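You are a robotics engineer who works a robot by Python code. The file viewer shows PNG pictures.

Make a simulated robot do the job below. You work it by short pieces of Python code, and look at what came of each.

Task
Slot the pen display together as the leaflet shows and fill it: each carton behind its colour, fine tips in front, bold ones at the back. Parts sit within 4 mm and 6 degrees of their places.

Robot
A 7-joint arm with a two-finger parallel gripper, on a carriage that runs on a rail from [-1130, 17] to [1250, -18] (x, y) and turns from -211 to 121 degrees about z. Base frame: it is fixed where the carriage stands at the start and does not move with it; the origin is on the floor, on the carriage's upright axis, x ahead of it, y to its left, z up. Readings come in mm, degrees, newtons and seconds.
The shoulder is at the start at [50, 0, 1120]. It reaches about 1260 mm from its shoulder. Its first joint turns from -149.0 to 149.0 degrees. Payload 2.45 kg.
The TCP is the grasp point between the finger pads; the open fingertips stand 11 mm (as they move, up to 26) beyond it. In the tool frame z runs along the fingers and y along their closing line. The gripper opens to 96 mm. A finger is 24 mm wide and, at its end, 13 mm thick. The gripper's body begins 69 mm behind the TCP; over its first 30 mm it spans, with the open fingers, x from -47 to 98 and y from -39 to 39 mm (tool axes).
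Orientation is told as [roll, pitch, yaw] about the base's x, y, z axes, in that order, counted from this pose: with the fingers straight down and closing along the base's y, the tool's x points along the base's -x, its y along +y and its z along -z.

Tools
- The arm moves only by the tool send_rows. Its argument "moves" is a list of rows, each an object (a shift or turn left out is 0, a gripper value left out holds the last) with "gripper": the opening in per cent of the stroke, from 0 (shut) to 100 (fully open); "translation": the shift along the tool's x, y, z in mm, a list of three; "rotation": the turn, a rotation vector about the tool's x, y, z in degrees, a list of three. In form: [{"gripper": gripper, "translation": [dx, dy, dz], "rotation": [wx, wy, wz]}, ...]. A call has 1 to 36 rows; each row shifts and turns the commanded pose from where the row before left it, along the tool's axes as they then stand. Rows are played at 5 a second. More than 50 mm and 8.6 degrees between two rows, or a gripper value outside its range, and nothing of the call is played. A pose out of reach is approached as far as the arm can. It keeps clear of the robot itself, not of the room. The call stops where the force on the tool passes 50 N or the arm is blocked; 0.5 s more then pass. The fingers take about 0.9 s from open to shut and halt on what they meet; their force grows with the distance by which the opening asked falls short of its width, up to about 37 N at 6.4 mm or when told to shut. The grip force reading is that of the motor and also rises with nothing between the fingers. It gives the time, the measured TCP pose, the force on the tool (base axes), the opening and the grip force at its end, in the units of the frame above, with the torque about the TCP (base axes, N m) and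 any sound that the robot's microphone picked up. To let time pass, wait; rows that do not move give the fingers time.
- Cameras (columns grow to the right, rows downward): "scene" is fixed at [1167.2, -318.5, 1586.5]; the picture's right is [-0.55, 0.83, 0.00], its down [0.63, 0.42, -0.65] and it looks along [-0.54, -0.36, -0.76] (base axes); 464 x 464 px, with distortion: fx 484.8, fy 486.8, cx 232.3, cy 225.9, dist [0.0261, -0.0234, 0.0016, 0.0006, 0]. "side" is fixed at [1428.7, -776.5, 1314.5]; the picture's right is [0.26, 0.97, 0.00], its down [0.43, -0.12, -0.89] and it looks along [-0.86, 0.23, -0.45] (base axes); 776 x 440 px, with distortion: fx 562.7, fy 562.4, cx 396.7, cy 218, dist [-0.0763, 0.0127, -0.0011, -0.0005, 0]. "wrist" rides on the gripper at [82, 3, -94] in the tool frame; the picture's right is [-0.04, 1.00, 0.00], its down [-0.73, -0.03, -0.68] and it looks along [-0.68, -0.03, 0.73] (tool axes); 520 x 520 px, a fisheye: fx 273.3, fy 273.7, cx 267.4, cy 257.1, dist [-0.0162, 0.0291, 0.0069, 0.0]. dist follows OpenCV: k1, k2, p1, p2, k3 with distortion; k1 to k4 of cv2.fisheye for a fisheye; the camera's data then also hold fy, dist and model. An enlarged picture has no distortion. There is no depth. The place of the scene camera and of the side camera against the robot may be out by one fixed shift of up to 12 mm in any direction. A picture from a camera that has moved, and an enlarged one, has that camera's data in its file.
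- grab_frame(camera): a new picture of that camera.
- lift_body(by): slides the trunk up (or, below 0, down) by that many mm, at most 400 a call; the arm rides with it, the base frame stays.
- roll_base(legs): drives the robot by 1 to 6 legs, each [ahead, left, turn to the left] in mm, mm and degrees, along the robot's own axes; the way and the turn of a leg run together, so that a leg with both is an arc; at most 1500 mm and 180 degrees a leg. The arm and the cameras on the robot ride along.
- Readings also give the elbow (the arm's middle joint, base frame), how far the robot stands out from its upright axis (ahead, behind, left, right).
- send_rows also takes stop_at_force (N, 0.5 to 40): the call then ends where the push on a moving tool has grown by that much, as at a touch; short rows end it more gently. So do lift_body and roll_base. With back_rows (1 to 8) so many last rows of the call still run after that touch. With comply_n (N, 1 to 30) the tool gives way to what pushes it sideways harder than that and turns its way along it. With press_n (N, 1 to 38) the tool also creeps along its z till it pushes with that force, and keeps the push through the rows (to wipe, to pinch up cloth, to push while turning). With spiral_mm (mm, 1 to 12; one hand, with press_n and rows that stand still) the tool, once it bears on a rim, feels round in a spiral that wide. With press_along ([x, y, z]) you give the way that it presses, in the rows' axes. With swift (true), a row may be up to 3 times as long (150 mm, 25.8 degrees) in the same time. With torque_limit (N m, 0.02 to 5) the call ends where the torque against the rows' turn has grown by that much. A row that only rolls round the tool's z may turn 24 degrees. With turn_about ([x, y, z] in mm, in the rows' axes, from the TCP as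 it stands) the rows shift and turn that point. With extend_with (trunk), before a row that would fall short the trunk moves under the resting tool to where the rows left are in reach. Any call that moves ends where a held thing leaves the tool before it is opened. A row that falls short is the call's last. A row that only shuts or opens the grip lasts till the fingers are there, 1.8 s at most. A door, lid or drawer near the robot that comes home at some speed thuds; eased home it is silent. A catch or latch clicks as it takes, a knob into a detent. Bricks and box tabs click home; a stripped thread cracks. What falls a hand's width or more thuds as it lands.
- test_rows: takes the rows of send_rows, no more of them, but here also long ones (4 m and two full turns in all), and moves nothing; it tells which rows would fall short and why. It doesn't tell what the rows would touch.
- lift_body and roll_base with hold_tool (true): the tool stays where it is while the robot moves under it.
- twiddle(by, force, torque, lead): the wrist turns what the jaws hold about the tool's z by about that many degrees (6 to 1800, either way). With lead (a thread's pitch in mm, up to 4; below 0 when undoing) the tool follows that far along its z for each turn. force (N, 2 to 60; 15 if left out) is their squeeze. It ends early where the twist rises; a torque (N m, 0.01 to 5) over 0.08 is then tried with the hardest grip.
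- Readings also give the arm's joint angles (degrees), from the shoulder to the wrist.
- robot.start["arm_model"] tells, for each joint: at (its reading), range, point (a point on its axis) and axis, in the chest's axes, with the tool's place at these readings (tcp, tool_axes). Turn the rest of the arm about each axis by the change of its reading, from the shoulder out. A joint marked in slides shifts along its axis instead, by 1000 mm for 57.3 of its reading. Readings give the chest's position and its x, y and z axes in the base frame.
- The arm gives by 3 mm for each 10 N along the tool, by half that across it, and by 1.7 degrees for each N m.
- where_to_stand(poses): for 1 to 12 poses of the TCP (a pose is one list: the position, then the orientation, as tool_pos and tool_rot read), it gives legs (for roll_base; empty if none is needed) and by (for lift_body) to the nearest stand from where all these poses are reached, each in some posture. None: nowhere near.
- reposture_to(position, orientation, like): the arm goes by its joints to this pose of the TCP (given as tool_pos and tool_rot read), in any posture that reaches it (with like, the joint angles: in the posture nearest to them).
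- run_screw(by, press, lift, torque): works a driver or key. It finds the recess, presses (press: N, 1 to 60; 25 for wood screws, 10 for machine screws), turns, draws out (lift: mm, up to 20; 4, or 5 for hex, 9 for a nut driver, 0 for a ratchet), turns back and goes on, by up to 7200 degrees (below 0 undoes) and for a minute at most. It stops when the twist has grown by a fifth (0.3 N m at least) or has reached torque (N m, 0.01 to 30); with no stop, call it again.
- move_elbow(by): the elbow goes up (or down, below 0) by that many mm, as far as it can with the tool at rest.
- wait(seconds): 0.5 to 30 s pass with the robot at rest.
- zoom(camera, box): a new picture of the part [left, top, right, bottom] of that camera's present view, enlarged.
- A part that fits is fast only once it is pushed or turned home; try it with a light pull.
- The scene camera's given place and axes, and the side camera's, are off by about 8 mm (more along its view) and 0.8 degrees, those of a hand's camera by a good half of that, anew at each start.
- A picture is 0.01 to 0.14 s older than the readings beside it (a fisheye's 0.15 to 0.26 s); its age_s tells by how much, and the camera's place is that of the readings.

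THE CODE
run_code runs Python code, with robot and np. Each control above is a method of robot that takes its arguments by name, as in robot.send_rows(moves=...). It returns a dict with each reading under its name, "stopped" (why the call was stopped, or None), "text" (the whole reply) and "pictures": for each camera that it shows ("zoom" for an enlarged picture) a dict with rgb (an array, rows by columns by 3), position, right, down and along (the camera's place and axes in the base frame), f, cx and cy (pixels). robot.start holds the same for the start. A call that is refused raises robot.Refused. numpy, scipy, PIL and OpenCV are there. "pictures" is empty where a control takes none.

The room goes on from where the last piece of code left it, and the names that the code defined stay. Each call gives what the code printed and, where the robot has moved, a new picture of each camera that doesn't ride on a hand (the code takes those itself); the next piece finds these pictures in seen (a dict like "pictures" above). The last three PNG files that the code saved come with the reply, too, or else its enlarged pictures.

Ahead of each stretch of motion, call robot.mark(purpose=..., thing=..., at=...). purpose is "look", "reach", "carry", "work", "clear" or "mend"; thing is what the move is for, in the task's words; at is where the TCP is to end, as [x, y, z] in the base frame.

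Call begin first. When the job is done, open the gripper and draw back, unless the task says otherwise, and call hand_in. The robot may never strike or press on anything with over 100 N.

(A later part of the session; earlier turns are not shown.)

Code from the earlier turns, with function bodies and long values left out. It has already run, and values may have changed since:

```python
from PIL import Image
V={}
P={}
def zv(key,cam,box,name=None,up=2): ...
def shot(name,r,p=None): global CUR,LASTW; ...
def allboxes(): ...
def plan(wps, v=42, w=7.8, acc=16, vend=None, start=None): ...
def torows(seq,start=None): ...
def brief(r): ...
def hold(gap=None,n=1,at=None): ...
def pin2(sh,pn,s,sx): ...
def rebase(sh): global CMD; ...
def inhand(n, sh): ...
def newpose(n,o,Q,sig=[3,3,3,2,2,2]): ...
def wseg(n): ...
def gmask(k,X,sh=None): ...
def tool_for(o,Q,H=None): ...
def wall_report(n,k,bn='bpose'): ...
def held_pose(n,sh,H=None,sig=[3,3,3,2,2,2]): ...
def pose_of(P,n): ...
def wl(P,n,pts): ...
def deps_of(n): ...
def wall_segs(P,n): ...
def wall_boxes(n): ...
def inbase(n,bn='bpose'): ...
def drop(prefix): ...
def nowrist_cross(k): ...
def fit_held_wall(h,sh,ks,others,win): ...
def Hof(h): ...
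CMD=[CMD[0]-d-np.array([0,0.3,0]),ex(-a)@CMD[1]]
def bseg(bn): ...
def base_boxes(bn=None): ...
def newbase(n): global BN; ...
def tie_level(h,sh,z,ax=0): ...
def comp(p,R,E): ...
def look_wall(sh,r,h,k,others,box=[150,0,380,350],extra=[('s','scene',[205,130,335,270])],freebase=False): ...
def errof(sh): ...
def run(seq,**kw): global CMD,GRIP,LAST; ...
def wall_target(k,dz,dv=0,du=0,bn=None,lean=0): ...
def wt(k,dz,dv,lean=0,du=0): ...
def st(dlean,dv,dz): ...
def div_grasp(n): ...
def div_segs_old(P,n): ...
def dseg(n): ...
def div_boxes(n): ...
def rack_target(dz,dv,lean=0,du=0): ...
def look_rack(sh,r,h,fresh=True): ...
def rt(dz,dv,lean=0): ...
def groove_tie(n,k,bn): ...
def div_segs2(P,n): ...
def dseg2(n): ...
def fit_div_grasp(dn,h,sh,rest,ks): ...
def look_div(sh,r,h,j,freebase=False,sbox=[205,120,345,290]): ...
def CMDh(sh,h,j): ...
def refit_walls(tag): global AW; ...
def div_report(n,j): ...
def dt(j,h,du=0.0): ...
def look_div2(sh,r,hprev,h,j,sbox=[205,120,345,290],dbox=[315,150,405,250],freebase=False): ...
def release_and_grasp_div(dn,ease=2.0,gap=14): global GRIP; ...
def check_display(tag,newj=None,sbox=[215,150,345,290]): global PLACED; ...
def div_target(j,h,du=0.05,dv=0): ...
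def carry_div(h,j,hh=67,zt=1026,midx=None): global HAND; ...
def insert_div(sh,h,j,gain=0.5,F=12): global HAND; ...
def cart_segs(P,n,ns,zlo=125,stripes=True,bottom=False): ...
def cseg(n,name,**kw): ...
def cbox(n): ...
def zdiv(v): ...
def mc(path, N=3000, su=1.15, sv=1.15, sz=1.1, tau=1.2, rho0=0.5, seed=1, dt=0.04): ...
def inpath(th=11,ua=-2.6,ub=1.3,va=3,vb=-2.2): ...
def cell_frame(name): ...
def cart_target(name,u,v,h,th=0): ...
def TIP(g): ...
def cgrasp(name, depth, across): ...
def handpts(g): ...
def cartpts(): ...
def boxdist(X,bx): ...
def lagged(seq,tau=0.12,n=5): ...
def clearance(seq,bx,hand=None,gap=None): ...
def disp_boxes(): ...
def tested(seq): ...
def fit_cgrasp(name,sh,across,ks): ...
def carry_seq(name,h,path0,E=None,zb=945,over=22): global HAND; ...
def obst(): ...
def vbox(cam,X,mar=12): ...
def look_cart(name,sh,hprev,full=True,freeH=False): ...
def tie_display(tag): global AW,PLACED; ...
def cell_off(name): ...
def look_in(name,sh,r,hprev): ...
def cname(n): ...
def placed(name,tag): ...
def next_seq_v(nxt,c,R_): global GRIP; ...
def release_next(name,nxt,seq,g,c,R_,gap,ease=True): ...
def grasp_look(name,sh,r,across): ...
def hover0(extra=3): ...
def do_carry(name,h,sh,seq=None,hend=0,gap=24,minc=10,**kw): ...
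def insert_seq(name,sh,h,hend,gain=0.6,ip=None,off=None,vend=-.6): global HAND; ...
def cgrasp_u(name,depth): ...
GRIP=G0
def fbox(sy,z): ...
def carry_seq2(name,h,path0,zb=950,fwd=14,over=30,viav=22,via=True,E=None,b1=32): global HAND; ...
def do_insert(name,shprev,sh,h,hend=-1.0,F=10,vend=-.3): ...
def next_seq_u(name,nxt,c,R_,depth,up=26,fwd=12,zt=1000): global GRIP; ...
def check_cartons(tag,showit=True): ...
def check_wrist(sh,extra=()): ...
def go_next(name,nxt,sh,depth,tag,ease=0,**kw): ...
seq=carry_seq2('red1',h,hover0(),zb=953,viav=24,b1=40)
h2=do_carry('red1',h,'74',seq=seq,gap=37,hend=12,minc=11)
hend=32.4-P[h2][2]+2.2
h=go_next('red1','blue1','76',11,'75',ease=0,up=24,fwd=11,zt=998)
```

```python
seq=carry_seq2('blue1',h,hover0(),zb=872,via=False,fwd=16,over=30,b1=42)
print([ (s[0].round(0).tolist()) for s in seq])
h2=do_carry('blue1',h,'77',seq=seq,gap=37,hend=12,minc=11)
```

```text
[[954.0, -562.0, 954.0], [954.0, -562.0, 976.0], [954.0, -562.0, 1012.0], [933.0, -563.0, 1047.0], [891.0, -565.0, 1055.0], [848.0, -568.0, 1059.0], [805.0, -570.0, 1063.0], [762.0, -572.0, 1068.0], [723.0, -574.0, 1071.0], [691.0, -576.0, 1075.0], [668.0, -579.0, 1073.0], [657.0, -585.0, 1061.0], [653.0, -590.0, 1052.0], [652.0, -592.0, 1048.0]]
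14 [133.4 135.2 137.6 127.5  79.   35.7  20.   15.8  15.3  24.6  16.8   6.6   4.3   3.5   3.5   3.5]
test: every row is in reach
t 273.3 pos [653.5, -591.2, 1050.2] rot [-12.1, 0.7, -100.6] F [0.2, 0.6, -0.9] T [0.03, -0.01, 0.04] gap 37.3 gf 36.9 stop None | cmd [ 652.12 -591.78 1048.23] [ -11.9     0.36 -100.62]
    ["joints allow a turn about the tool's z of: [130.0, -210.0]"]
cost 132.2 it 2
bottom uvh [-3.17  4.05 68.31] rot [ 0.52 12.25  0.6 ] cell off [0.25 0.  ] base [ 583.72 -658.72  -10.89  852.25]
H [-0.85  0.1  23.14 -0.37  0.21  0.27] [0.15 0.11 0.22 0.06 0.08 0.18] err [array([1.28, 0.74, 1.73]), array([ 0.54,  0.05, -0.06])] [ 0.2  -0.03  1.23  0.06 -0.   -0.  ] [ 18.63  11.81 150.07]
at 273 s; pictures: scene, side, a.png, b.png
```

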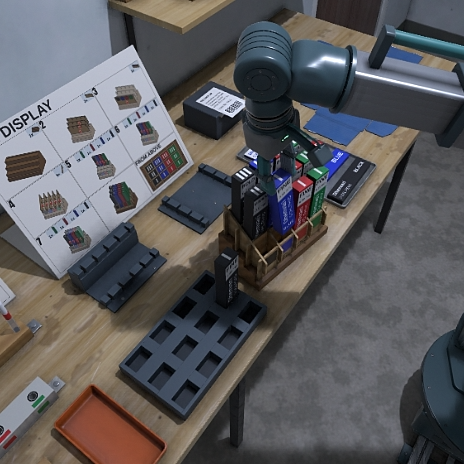

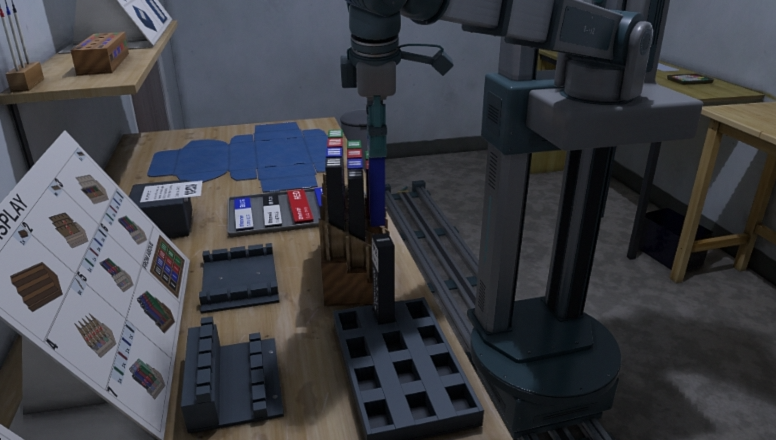

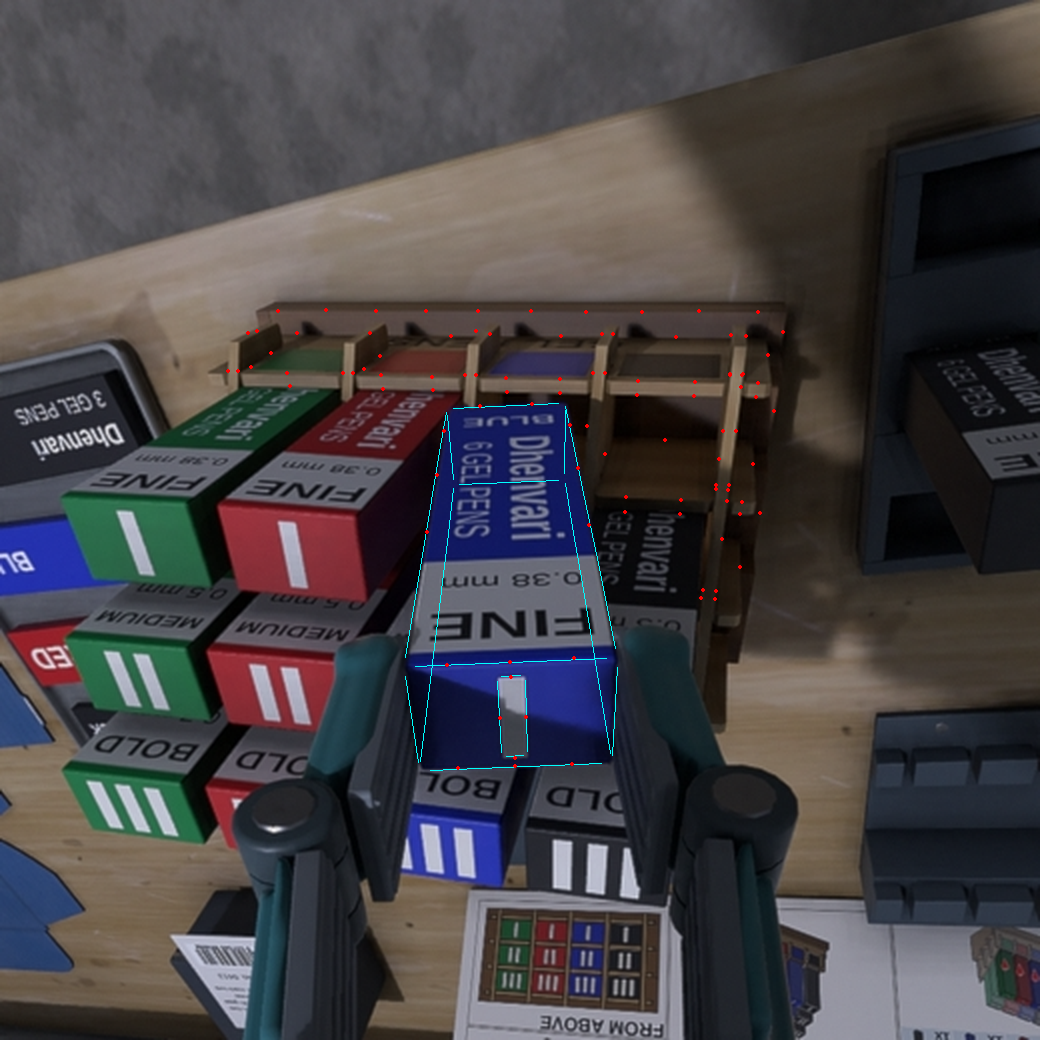

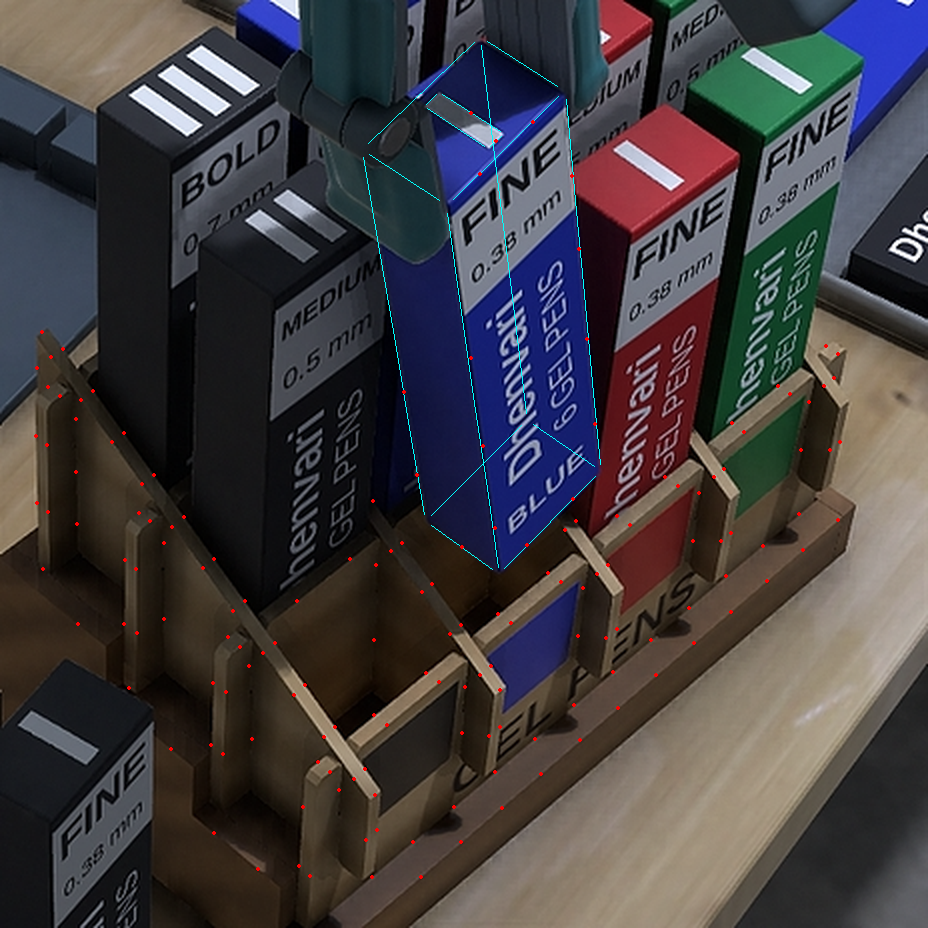

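```python
hend=32.4-P[h2][2]+2.2;print(hend)
r,h3,b=do_insert('blue1','77','78',h2,hend=hend,F=9,vend=-0.2)
```

```text
11.46200201409663
test: every row is in reach
t 277.6 pos [619.5, -586.4, 998.1] rot [0.2, 0.1, -101.3] F [-0.3, -0.4, -0.9] T [-0.01, 0.01, 0.01] gap 37.3 gf 36.8 stop None | cmd [ 619.39 -588.17  994.32] [   0.24    0.24 -101.14]
    ["joints allow a turn about the tool's z of: [130.0, -200.0]"]
cost 152.9 it 2
bottom uvh [-0.44  0.31 11.97] rot [ 0.28 -0.19  0.54] cell off [0.4  0.02] base [ 583.72 -658.75  -10.91  852.25]
H [-1.04  0.06 23.07  0.06  0.05  0.87] [0.15 0.11 0.22 0.11 0.12 0.17] err [array([-0.36,  0.81,  3.14]), array([-0.02,  0.01, -0.09])] [-0.4   0.92  0.47  0.01  0.01  0.02] [ 18.63  11.81 150.07]
at 278 s; pictures: scene, side, b.png, c.png
```

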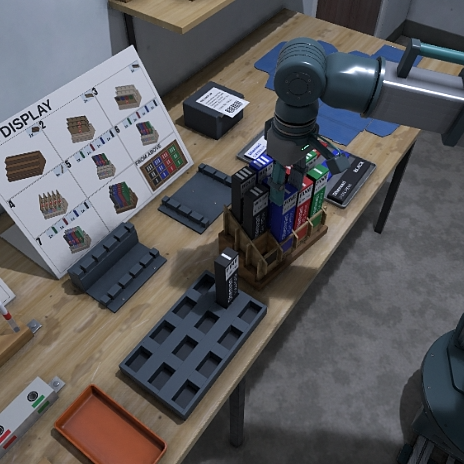

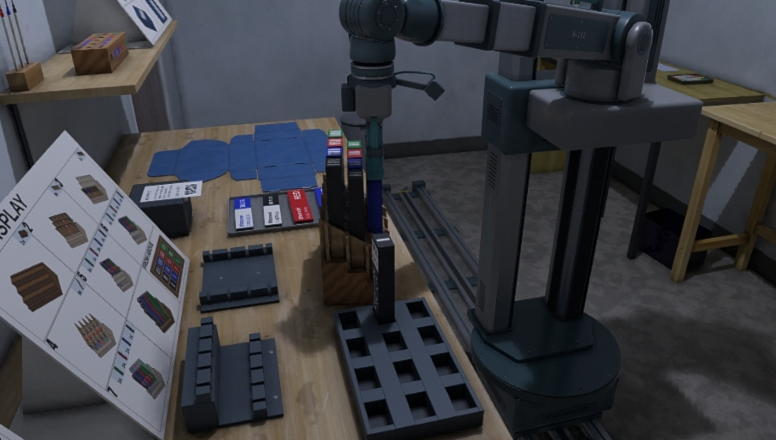

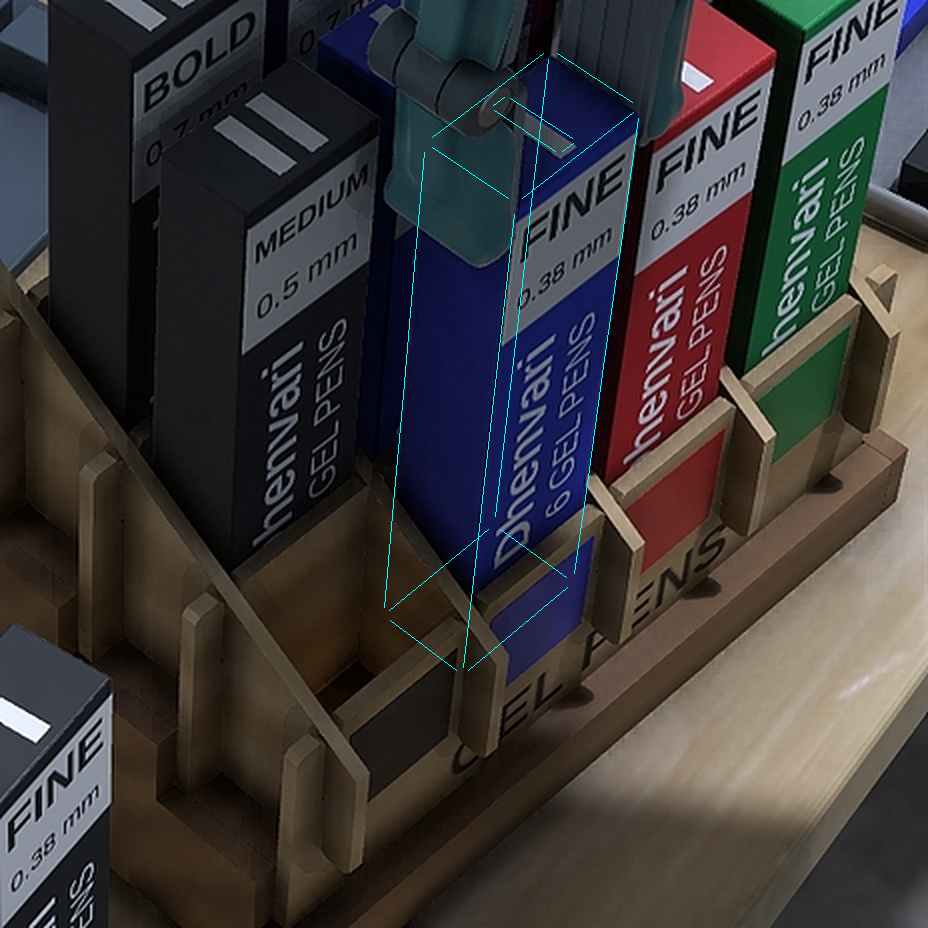

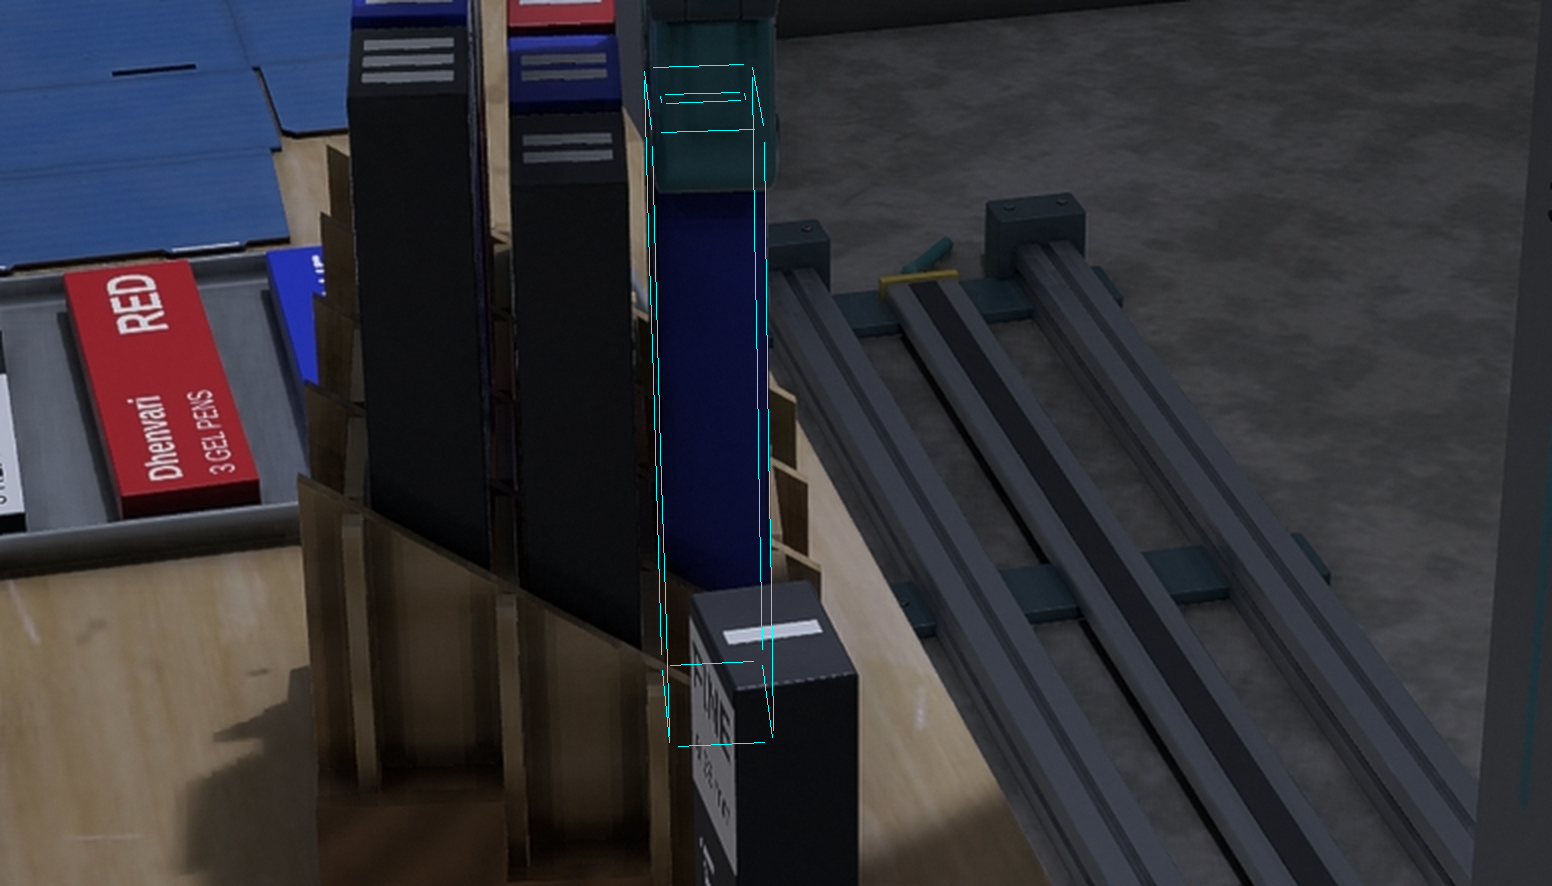

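```python
h=go_next('blue1','black1','79',11,'78',ease=0,up=24,fwd=12,zt=1000)
```

```text
9 [ 1.1  6.6 16.2 17.1 15.1 19.6  6.9  4.3  4.5  4.9  4.9]
test: every row is in reach
t 278.4 pos [619.4, -586.4, 998.1] rot [0.2, 0.1, -101.3] F [-0.5, -0.4, -0.3] T [-0.03, 0.0, 0.01] gap 48.1 gf 0.1 stop None | cmd [ 619.39 -588.17  994.32] [   0.24    0.24 -101.14]
    ['mean force: [-0.01, 0.03, -0.34]', "joints allow a turn about the tool's z of: [130.0, -200.0]"]
t 281.8 pos [769.2, -609.3, 949.7] rot [0.2, 0.1, -91.0] F [0.2, 0.6, 0.7] T [0.01, -0.03, 0.04] gap 37.2 gf 35.1 stop None | cmd [ 767.73 -611.1   946.  ] [  0.     0.   -90.85]
    ['mean force: [0.06, -0.01, 0.02]', "joints allow a turn about the tool's z of: [130.0, -200.0]"]
cost 43.3 it 2
H [-2.64  0.04 21.22 -0.13  0.55 -0.05] [0.23 0.13 0.32 0.08 0.12 0.15] err [array([1.46, 2.2 , 2.32]), array([ 0.15, -0.16, -0.13])] [-0.38  0.69  0.24  0.    0.   -0.  ]
at 282 s; pictures: scene, side, a.png
```

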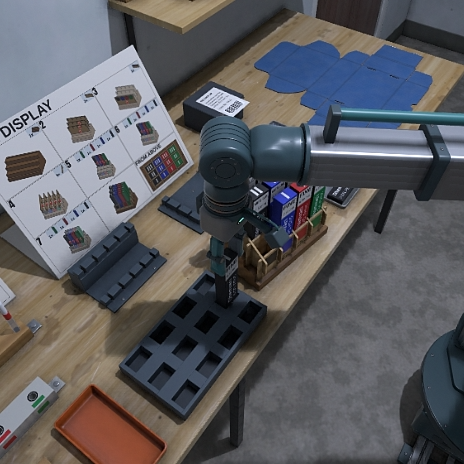

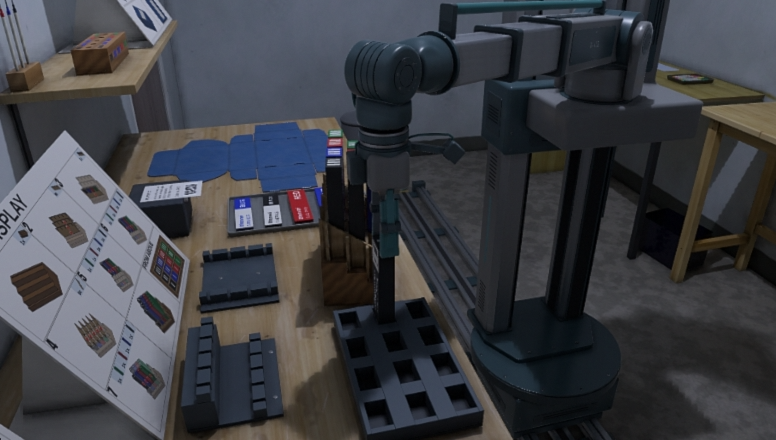

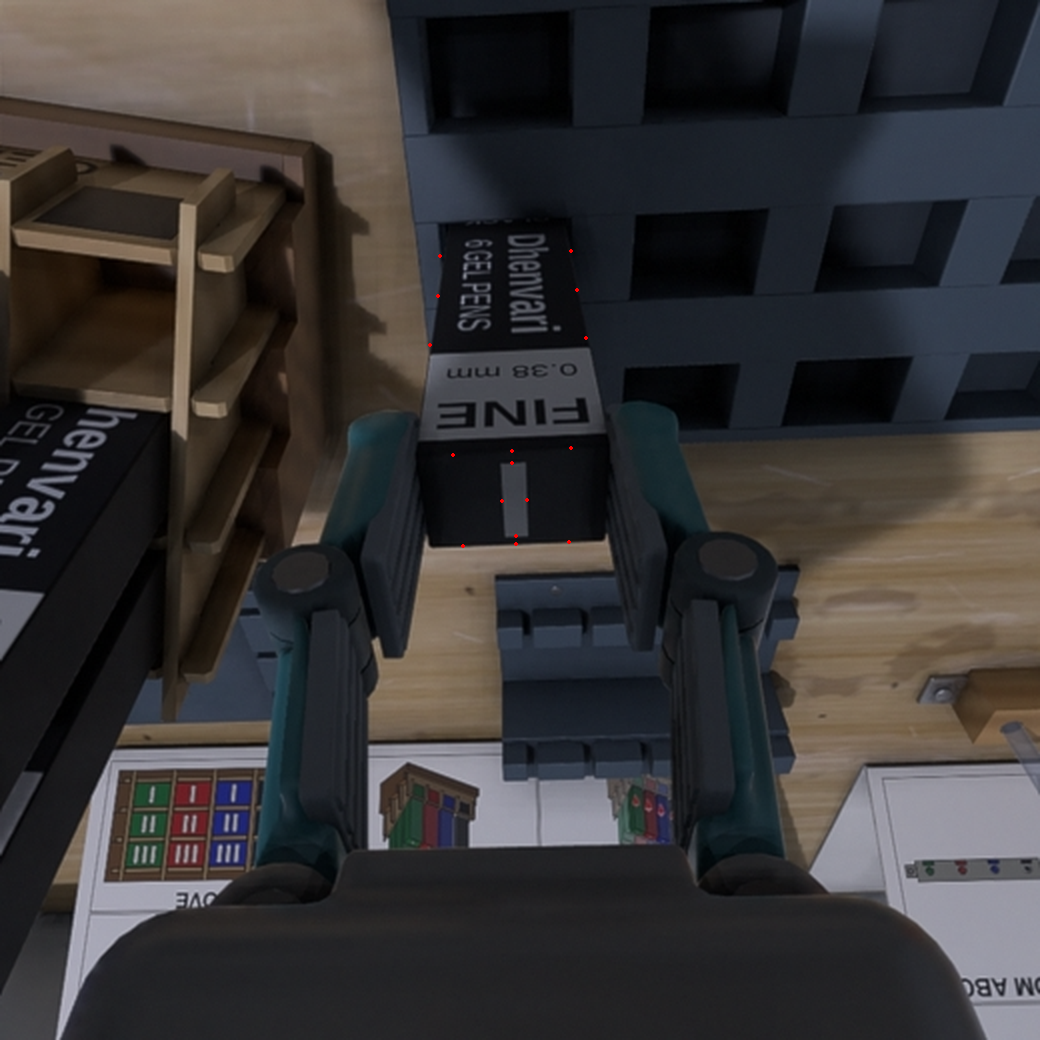

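```python
seq=carry_seq2('black1',h,hover0(),zb=903,via=False,fwd=16,over=30,b1=32)
print([ (s[0].round(0).tolist()) for s in seq])
h2=do_carry('black1',h,'80',seq=seq,gap=37,hend=12,minc=11)
```

```text
[[768.0, -611.0, 954.0], [768.0, -611.0, 977.0], [768.0, -611.0, 1015.0], [767.0, -611.0, 1059.0], [747.0, -602.0, 1078.0], [724.0, -592.0, 1077.0], [713.0, -589.0, 1074.0], [700.0, -591.0, 1061.0], [697.0, -596.0, 1051.0], [696.0, -598.0, 1047.0]]
10 [49.1 49.1 49.4 48.9 36.4 17.5 17.2  6.8  4.3  3.5  3.5  3.5]
test: every row is in reach
t 284.4 pos [697.4, -595.4, 1049.5] rot [-11.6, 0.1, -100.9] F [0.2, -0.5, -0.3] T [-0.01, 0.01, 0.02] gap 37.2 gf 35.5 stop None | cmd [ 695.63 -597.83 1047.09] [ -11.45    0.14 -100.88]
    ["joints allow a turn about the tool's z of: [130.0, -210.0]"]
cost 131.9 it 2
bottom uvh [-1.92  4.51 69.48] rot [ 0.05 12.08 -0.09] cell off [ 0.32 -0.01] base [ 583.68 -658.74  -10.88  852.25]
H [-2.78  0.17 21.6  -0.23  0.58 -0.05] [0.16 0.11 0.22 0.06 0.08 0.18] err [array([2.31, 1.93, 2.68]), array([ 0.15,  0.02, -0.09])] [ 0.39 -0.19 -0.06  0.04  0.02 -0.02] [ 18.63  11.81 150.07]
at 284 s; pictures: scene, side, a.png, b.png
```

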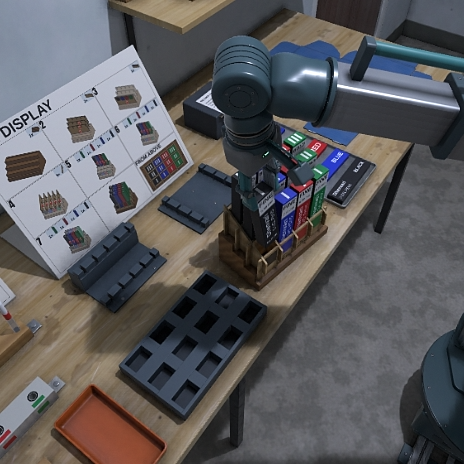

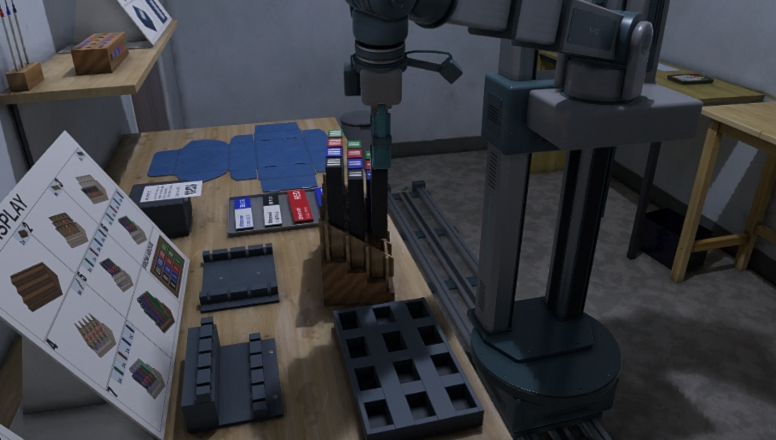

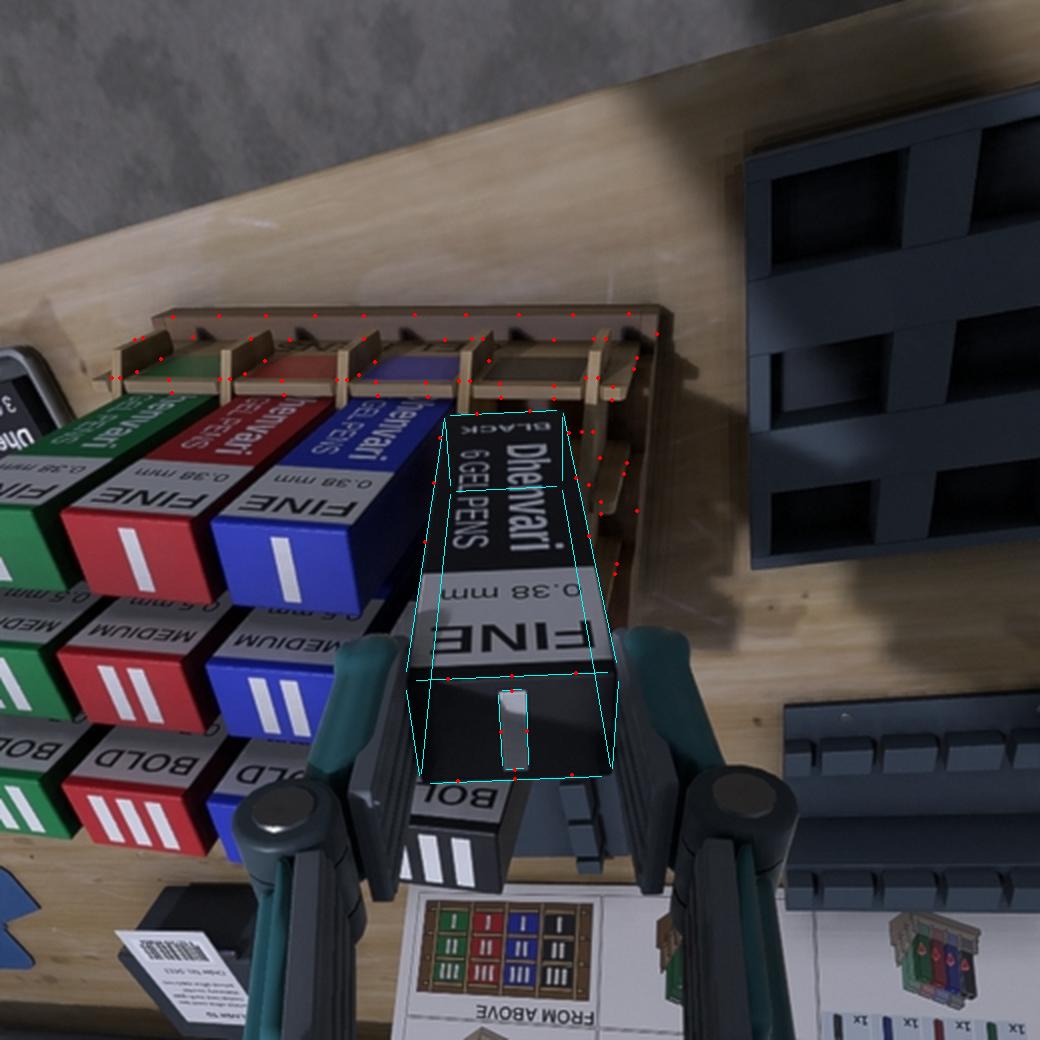

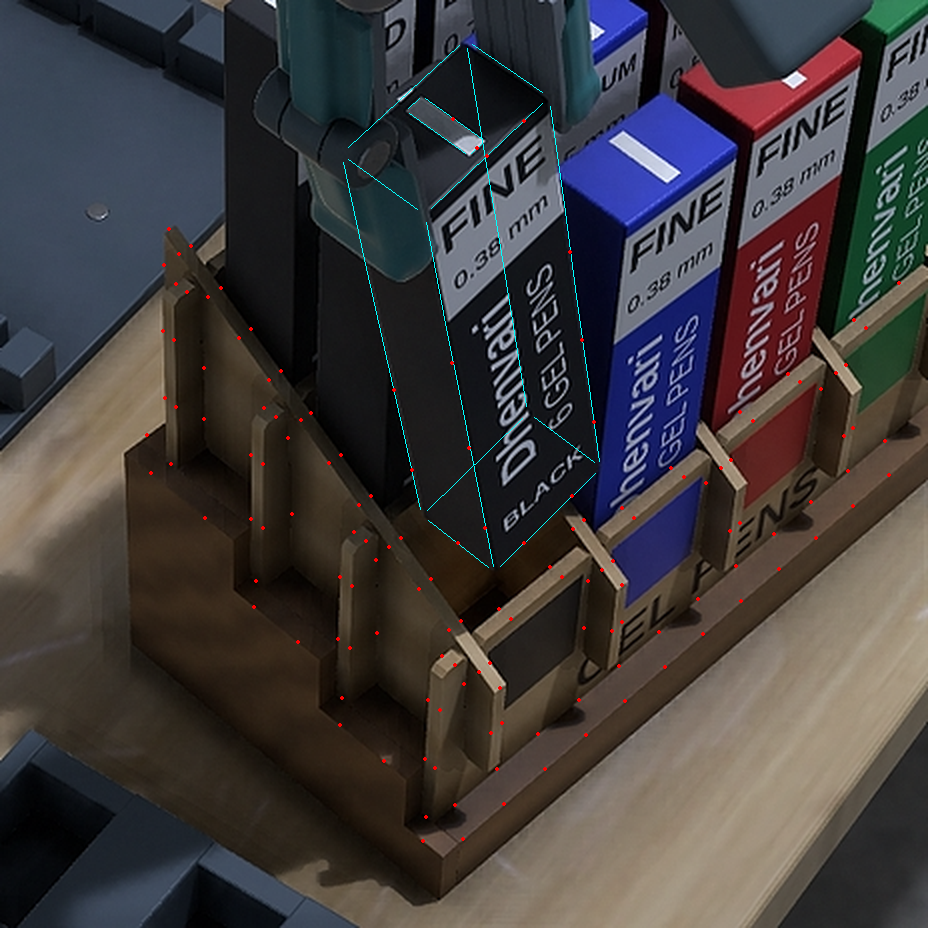

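```python
hend=32.4-P[h2][2]+2.0;print(hend)
r,h3,b=do_insert('black1','80','81',h2,hend=hend,F=9,vend=-0.3)
```

```text
12.80445439897786
test: every row is in reach
t 288.8 pos [663.1, -592.8, 998.3] rot [0.6, 0.3, -100.9] F [0.1, -0.2, -0.7] T [-0.03, 0.0, -0.01] gap 37.2 gf 35.9 stop None | cmd [ 662.96 -594.99  993.89] [   0.59    0.2  -100.81]
    ["joints allow a turn about the tool's z of: [130.0, -210.0]"]
cost 151.0 it 2
bottom uvh [-1.53  0.89 13.52] rot [ 0.37  0.06 -0.18] cell off [0.23 0.02] base [ 583.61 -658.69  -10.92  852.25]
H [-3.07  0.12 21.66 -0.02  0.75 -0.12] [0.15 0.11 0.22 0.11 0.12 0.16] err [array([-0.59,  1.66,  3.71]), array([ 0.17, -0.13, -0.17])] [ 0.46  0.88 -0.43  0.01 -0.    0.03] [ 18.63  11.81 150.07]
at 289 s; pictures: scene, side, b.png, c.png
```

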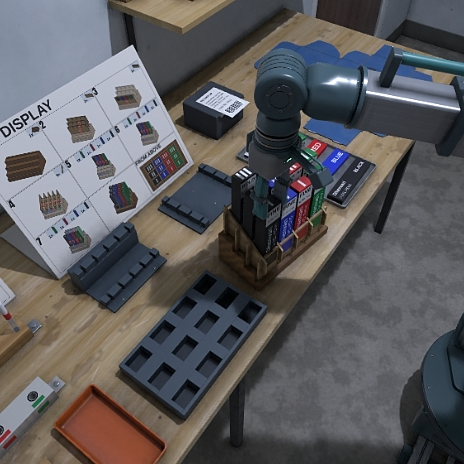

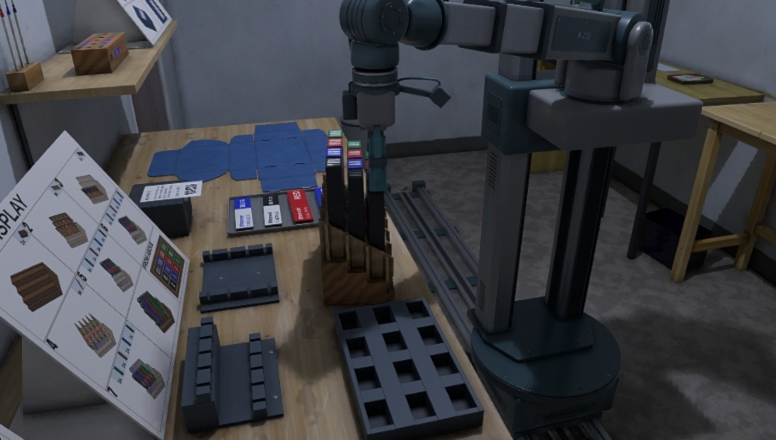

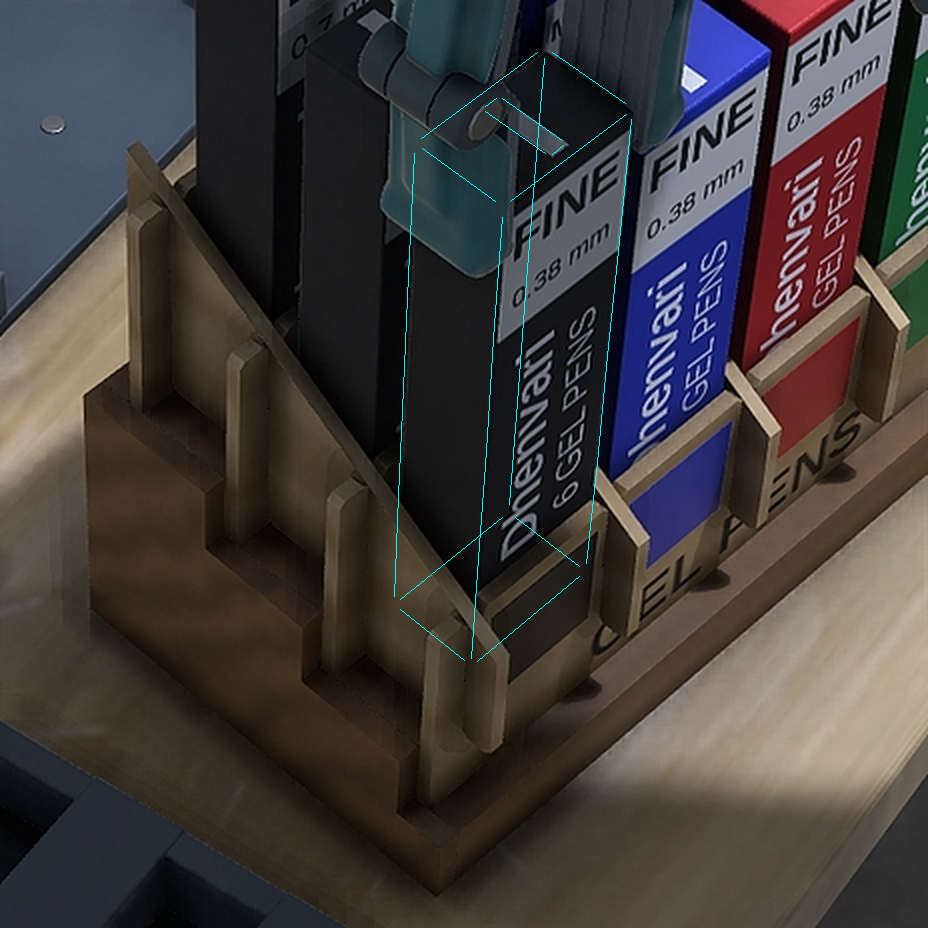

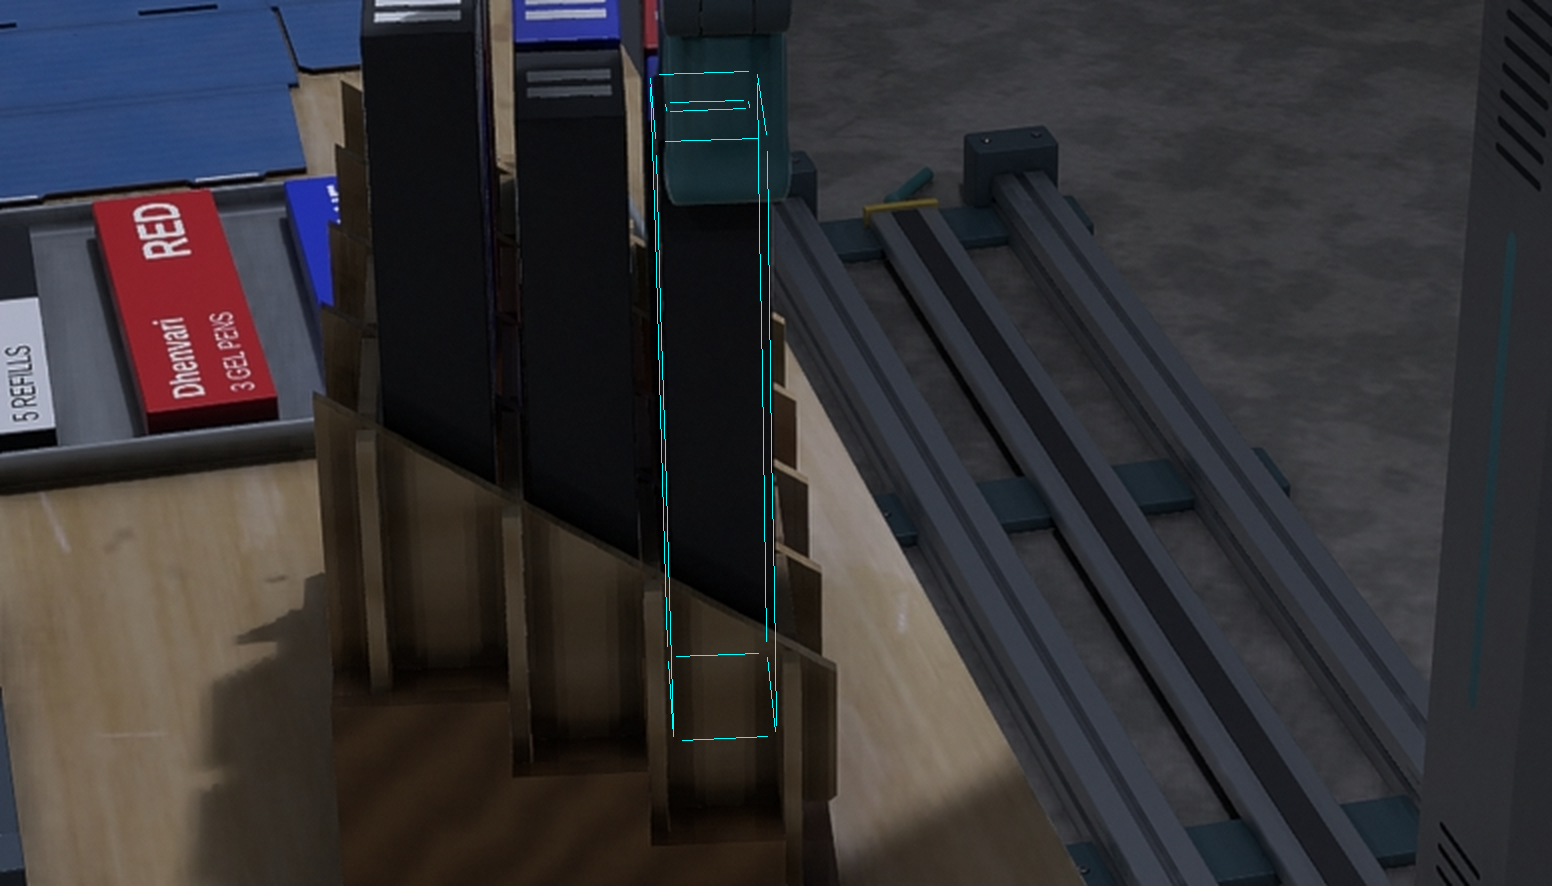

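```python
placed('black1','81');c=CMD[0].copy();R_=CMD[1].copy();O,Q=cell_frame('black1')
end=np.array([640.,-505.,1130.])
G0=GRIP;GRIP=48/.96
seq=plan([(c+Q@[0,12,40],None,16,None),(end,None,0,96)],v=44,vend=10,start=[c,R_]);GRIP=G0
print(len(seq),clearance(seq,obst()));tested(seq)
robot.mark(purpose='clear',thing=cname('black1'),at=[float(x) for x in end])
r=run([(c,R_,48/.96)]);r=run(seq+[seq[-1]])
shot('82',r)
zv('w82','wrist',[110,150,360,400],'a.png')
ks=check_cartons('82',showit=False)
Image.fromarray(V[ks[0]]['rgb']).resize((928,928),Image.LANCZOS).save('b.png')
Image.fromarray(V[ks[1]]['rgb']).resize((1552,880),Image.LANCZOS).save('c.png')
```

```text
8 [  0.4   6.   21.1  49.1  82.6 112.2 134.6 149.3 156.2 158. ]
test: every row is in reach
t 289.4 pos [663.1, -592.8, 998.1] rot [0.7, 0.3, -100.9] F [-0.3, 0.1, 0.8] T [-0.05, 0.0, -0.03] gap 48.5 gf 0.1 stop None | cmd [ 662.96 -594.99  993.89] [   0.59    0.2  -100.81]
    ['mean force: [-0.07, 0.17, -0.19]', "joints allow a turn about the tool's z of: [130.0, -210.0]"]
t 291.4 pos [638.2, -504.4, 1135.3] rot [0.7, 0.2, -101.0] F [-0.2, 0.6, -0.2] T [0.0, -0.02, -0.01] gap 95.6 gf 0.1 stop None | cmd [ 640. -505. 1130.] [   0.59    0.2  -100.81]
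    ["joints allow a turn about the tool's z of: [130.0, -210.0]"]
green3 top off [-1.   0.3  0.1] rot [0.3 0.1 0.9] sd [0.3 0.2 0.2]
red3 top off [-0.4  0.6  0.2] rot [0.8 0.  0.9] sd [0.2 0.1 0.2]
blue3 top off [-0.2 -0.2  0.2] rot [0.2 0.1 1. ] sd [0.2 0.1 0.1]
black3 top off [-0.6  0.   0.1] rot [ 0.2 -0.2 -0.6] sd [0.2 0.1 0.1]
green2 top off [0.1 0.3 0.1] rot [0.  0.4 0. ] sd [1.4 0.4 0.5]
red2 top off [-1.4  0.5 -0.1] rot [ 0.1  0.5 -0.4] sd [0.3 0.2 0.2]
blue2 top off [-0.8  0.6 -0. ] rot [-0.1  0.4 -0. ] sd [0.3 0.1 0.2]
black2 top off [-0.9  0.6 -0.1] rot [-0.8  0.2  0.5] sd [0.2 0.1 0.2]
green1 top off [-0.3  1.2  0. ] rot [-0.   0.2  0.3] sd [0.5 0.2 0.2]
red1 top off [ 0.5  0.6 -0.2] rot [-0.5  0.6 -2. ] sd [0.3 0.1 0.2]
blue1 top off [0.4 0.4 0.3] rot [ 0.7 -0.8 -1.1] sd [0.2 0.1 0.2]
black1 top off [-1.3  0.5 -0.3] rot [ 0.2 -0.2  0. ] sd [0.2 0.1 0.2]
at 291 s; pictures: scene, side, a.png, b.png, c.png
```

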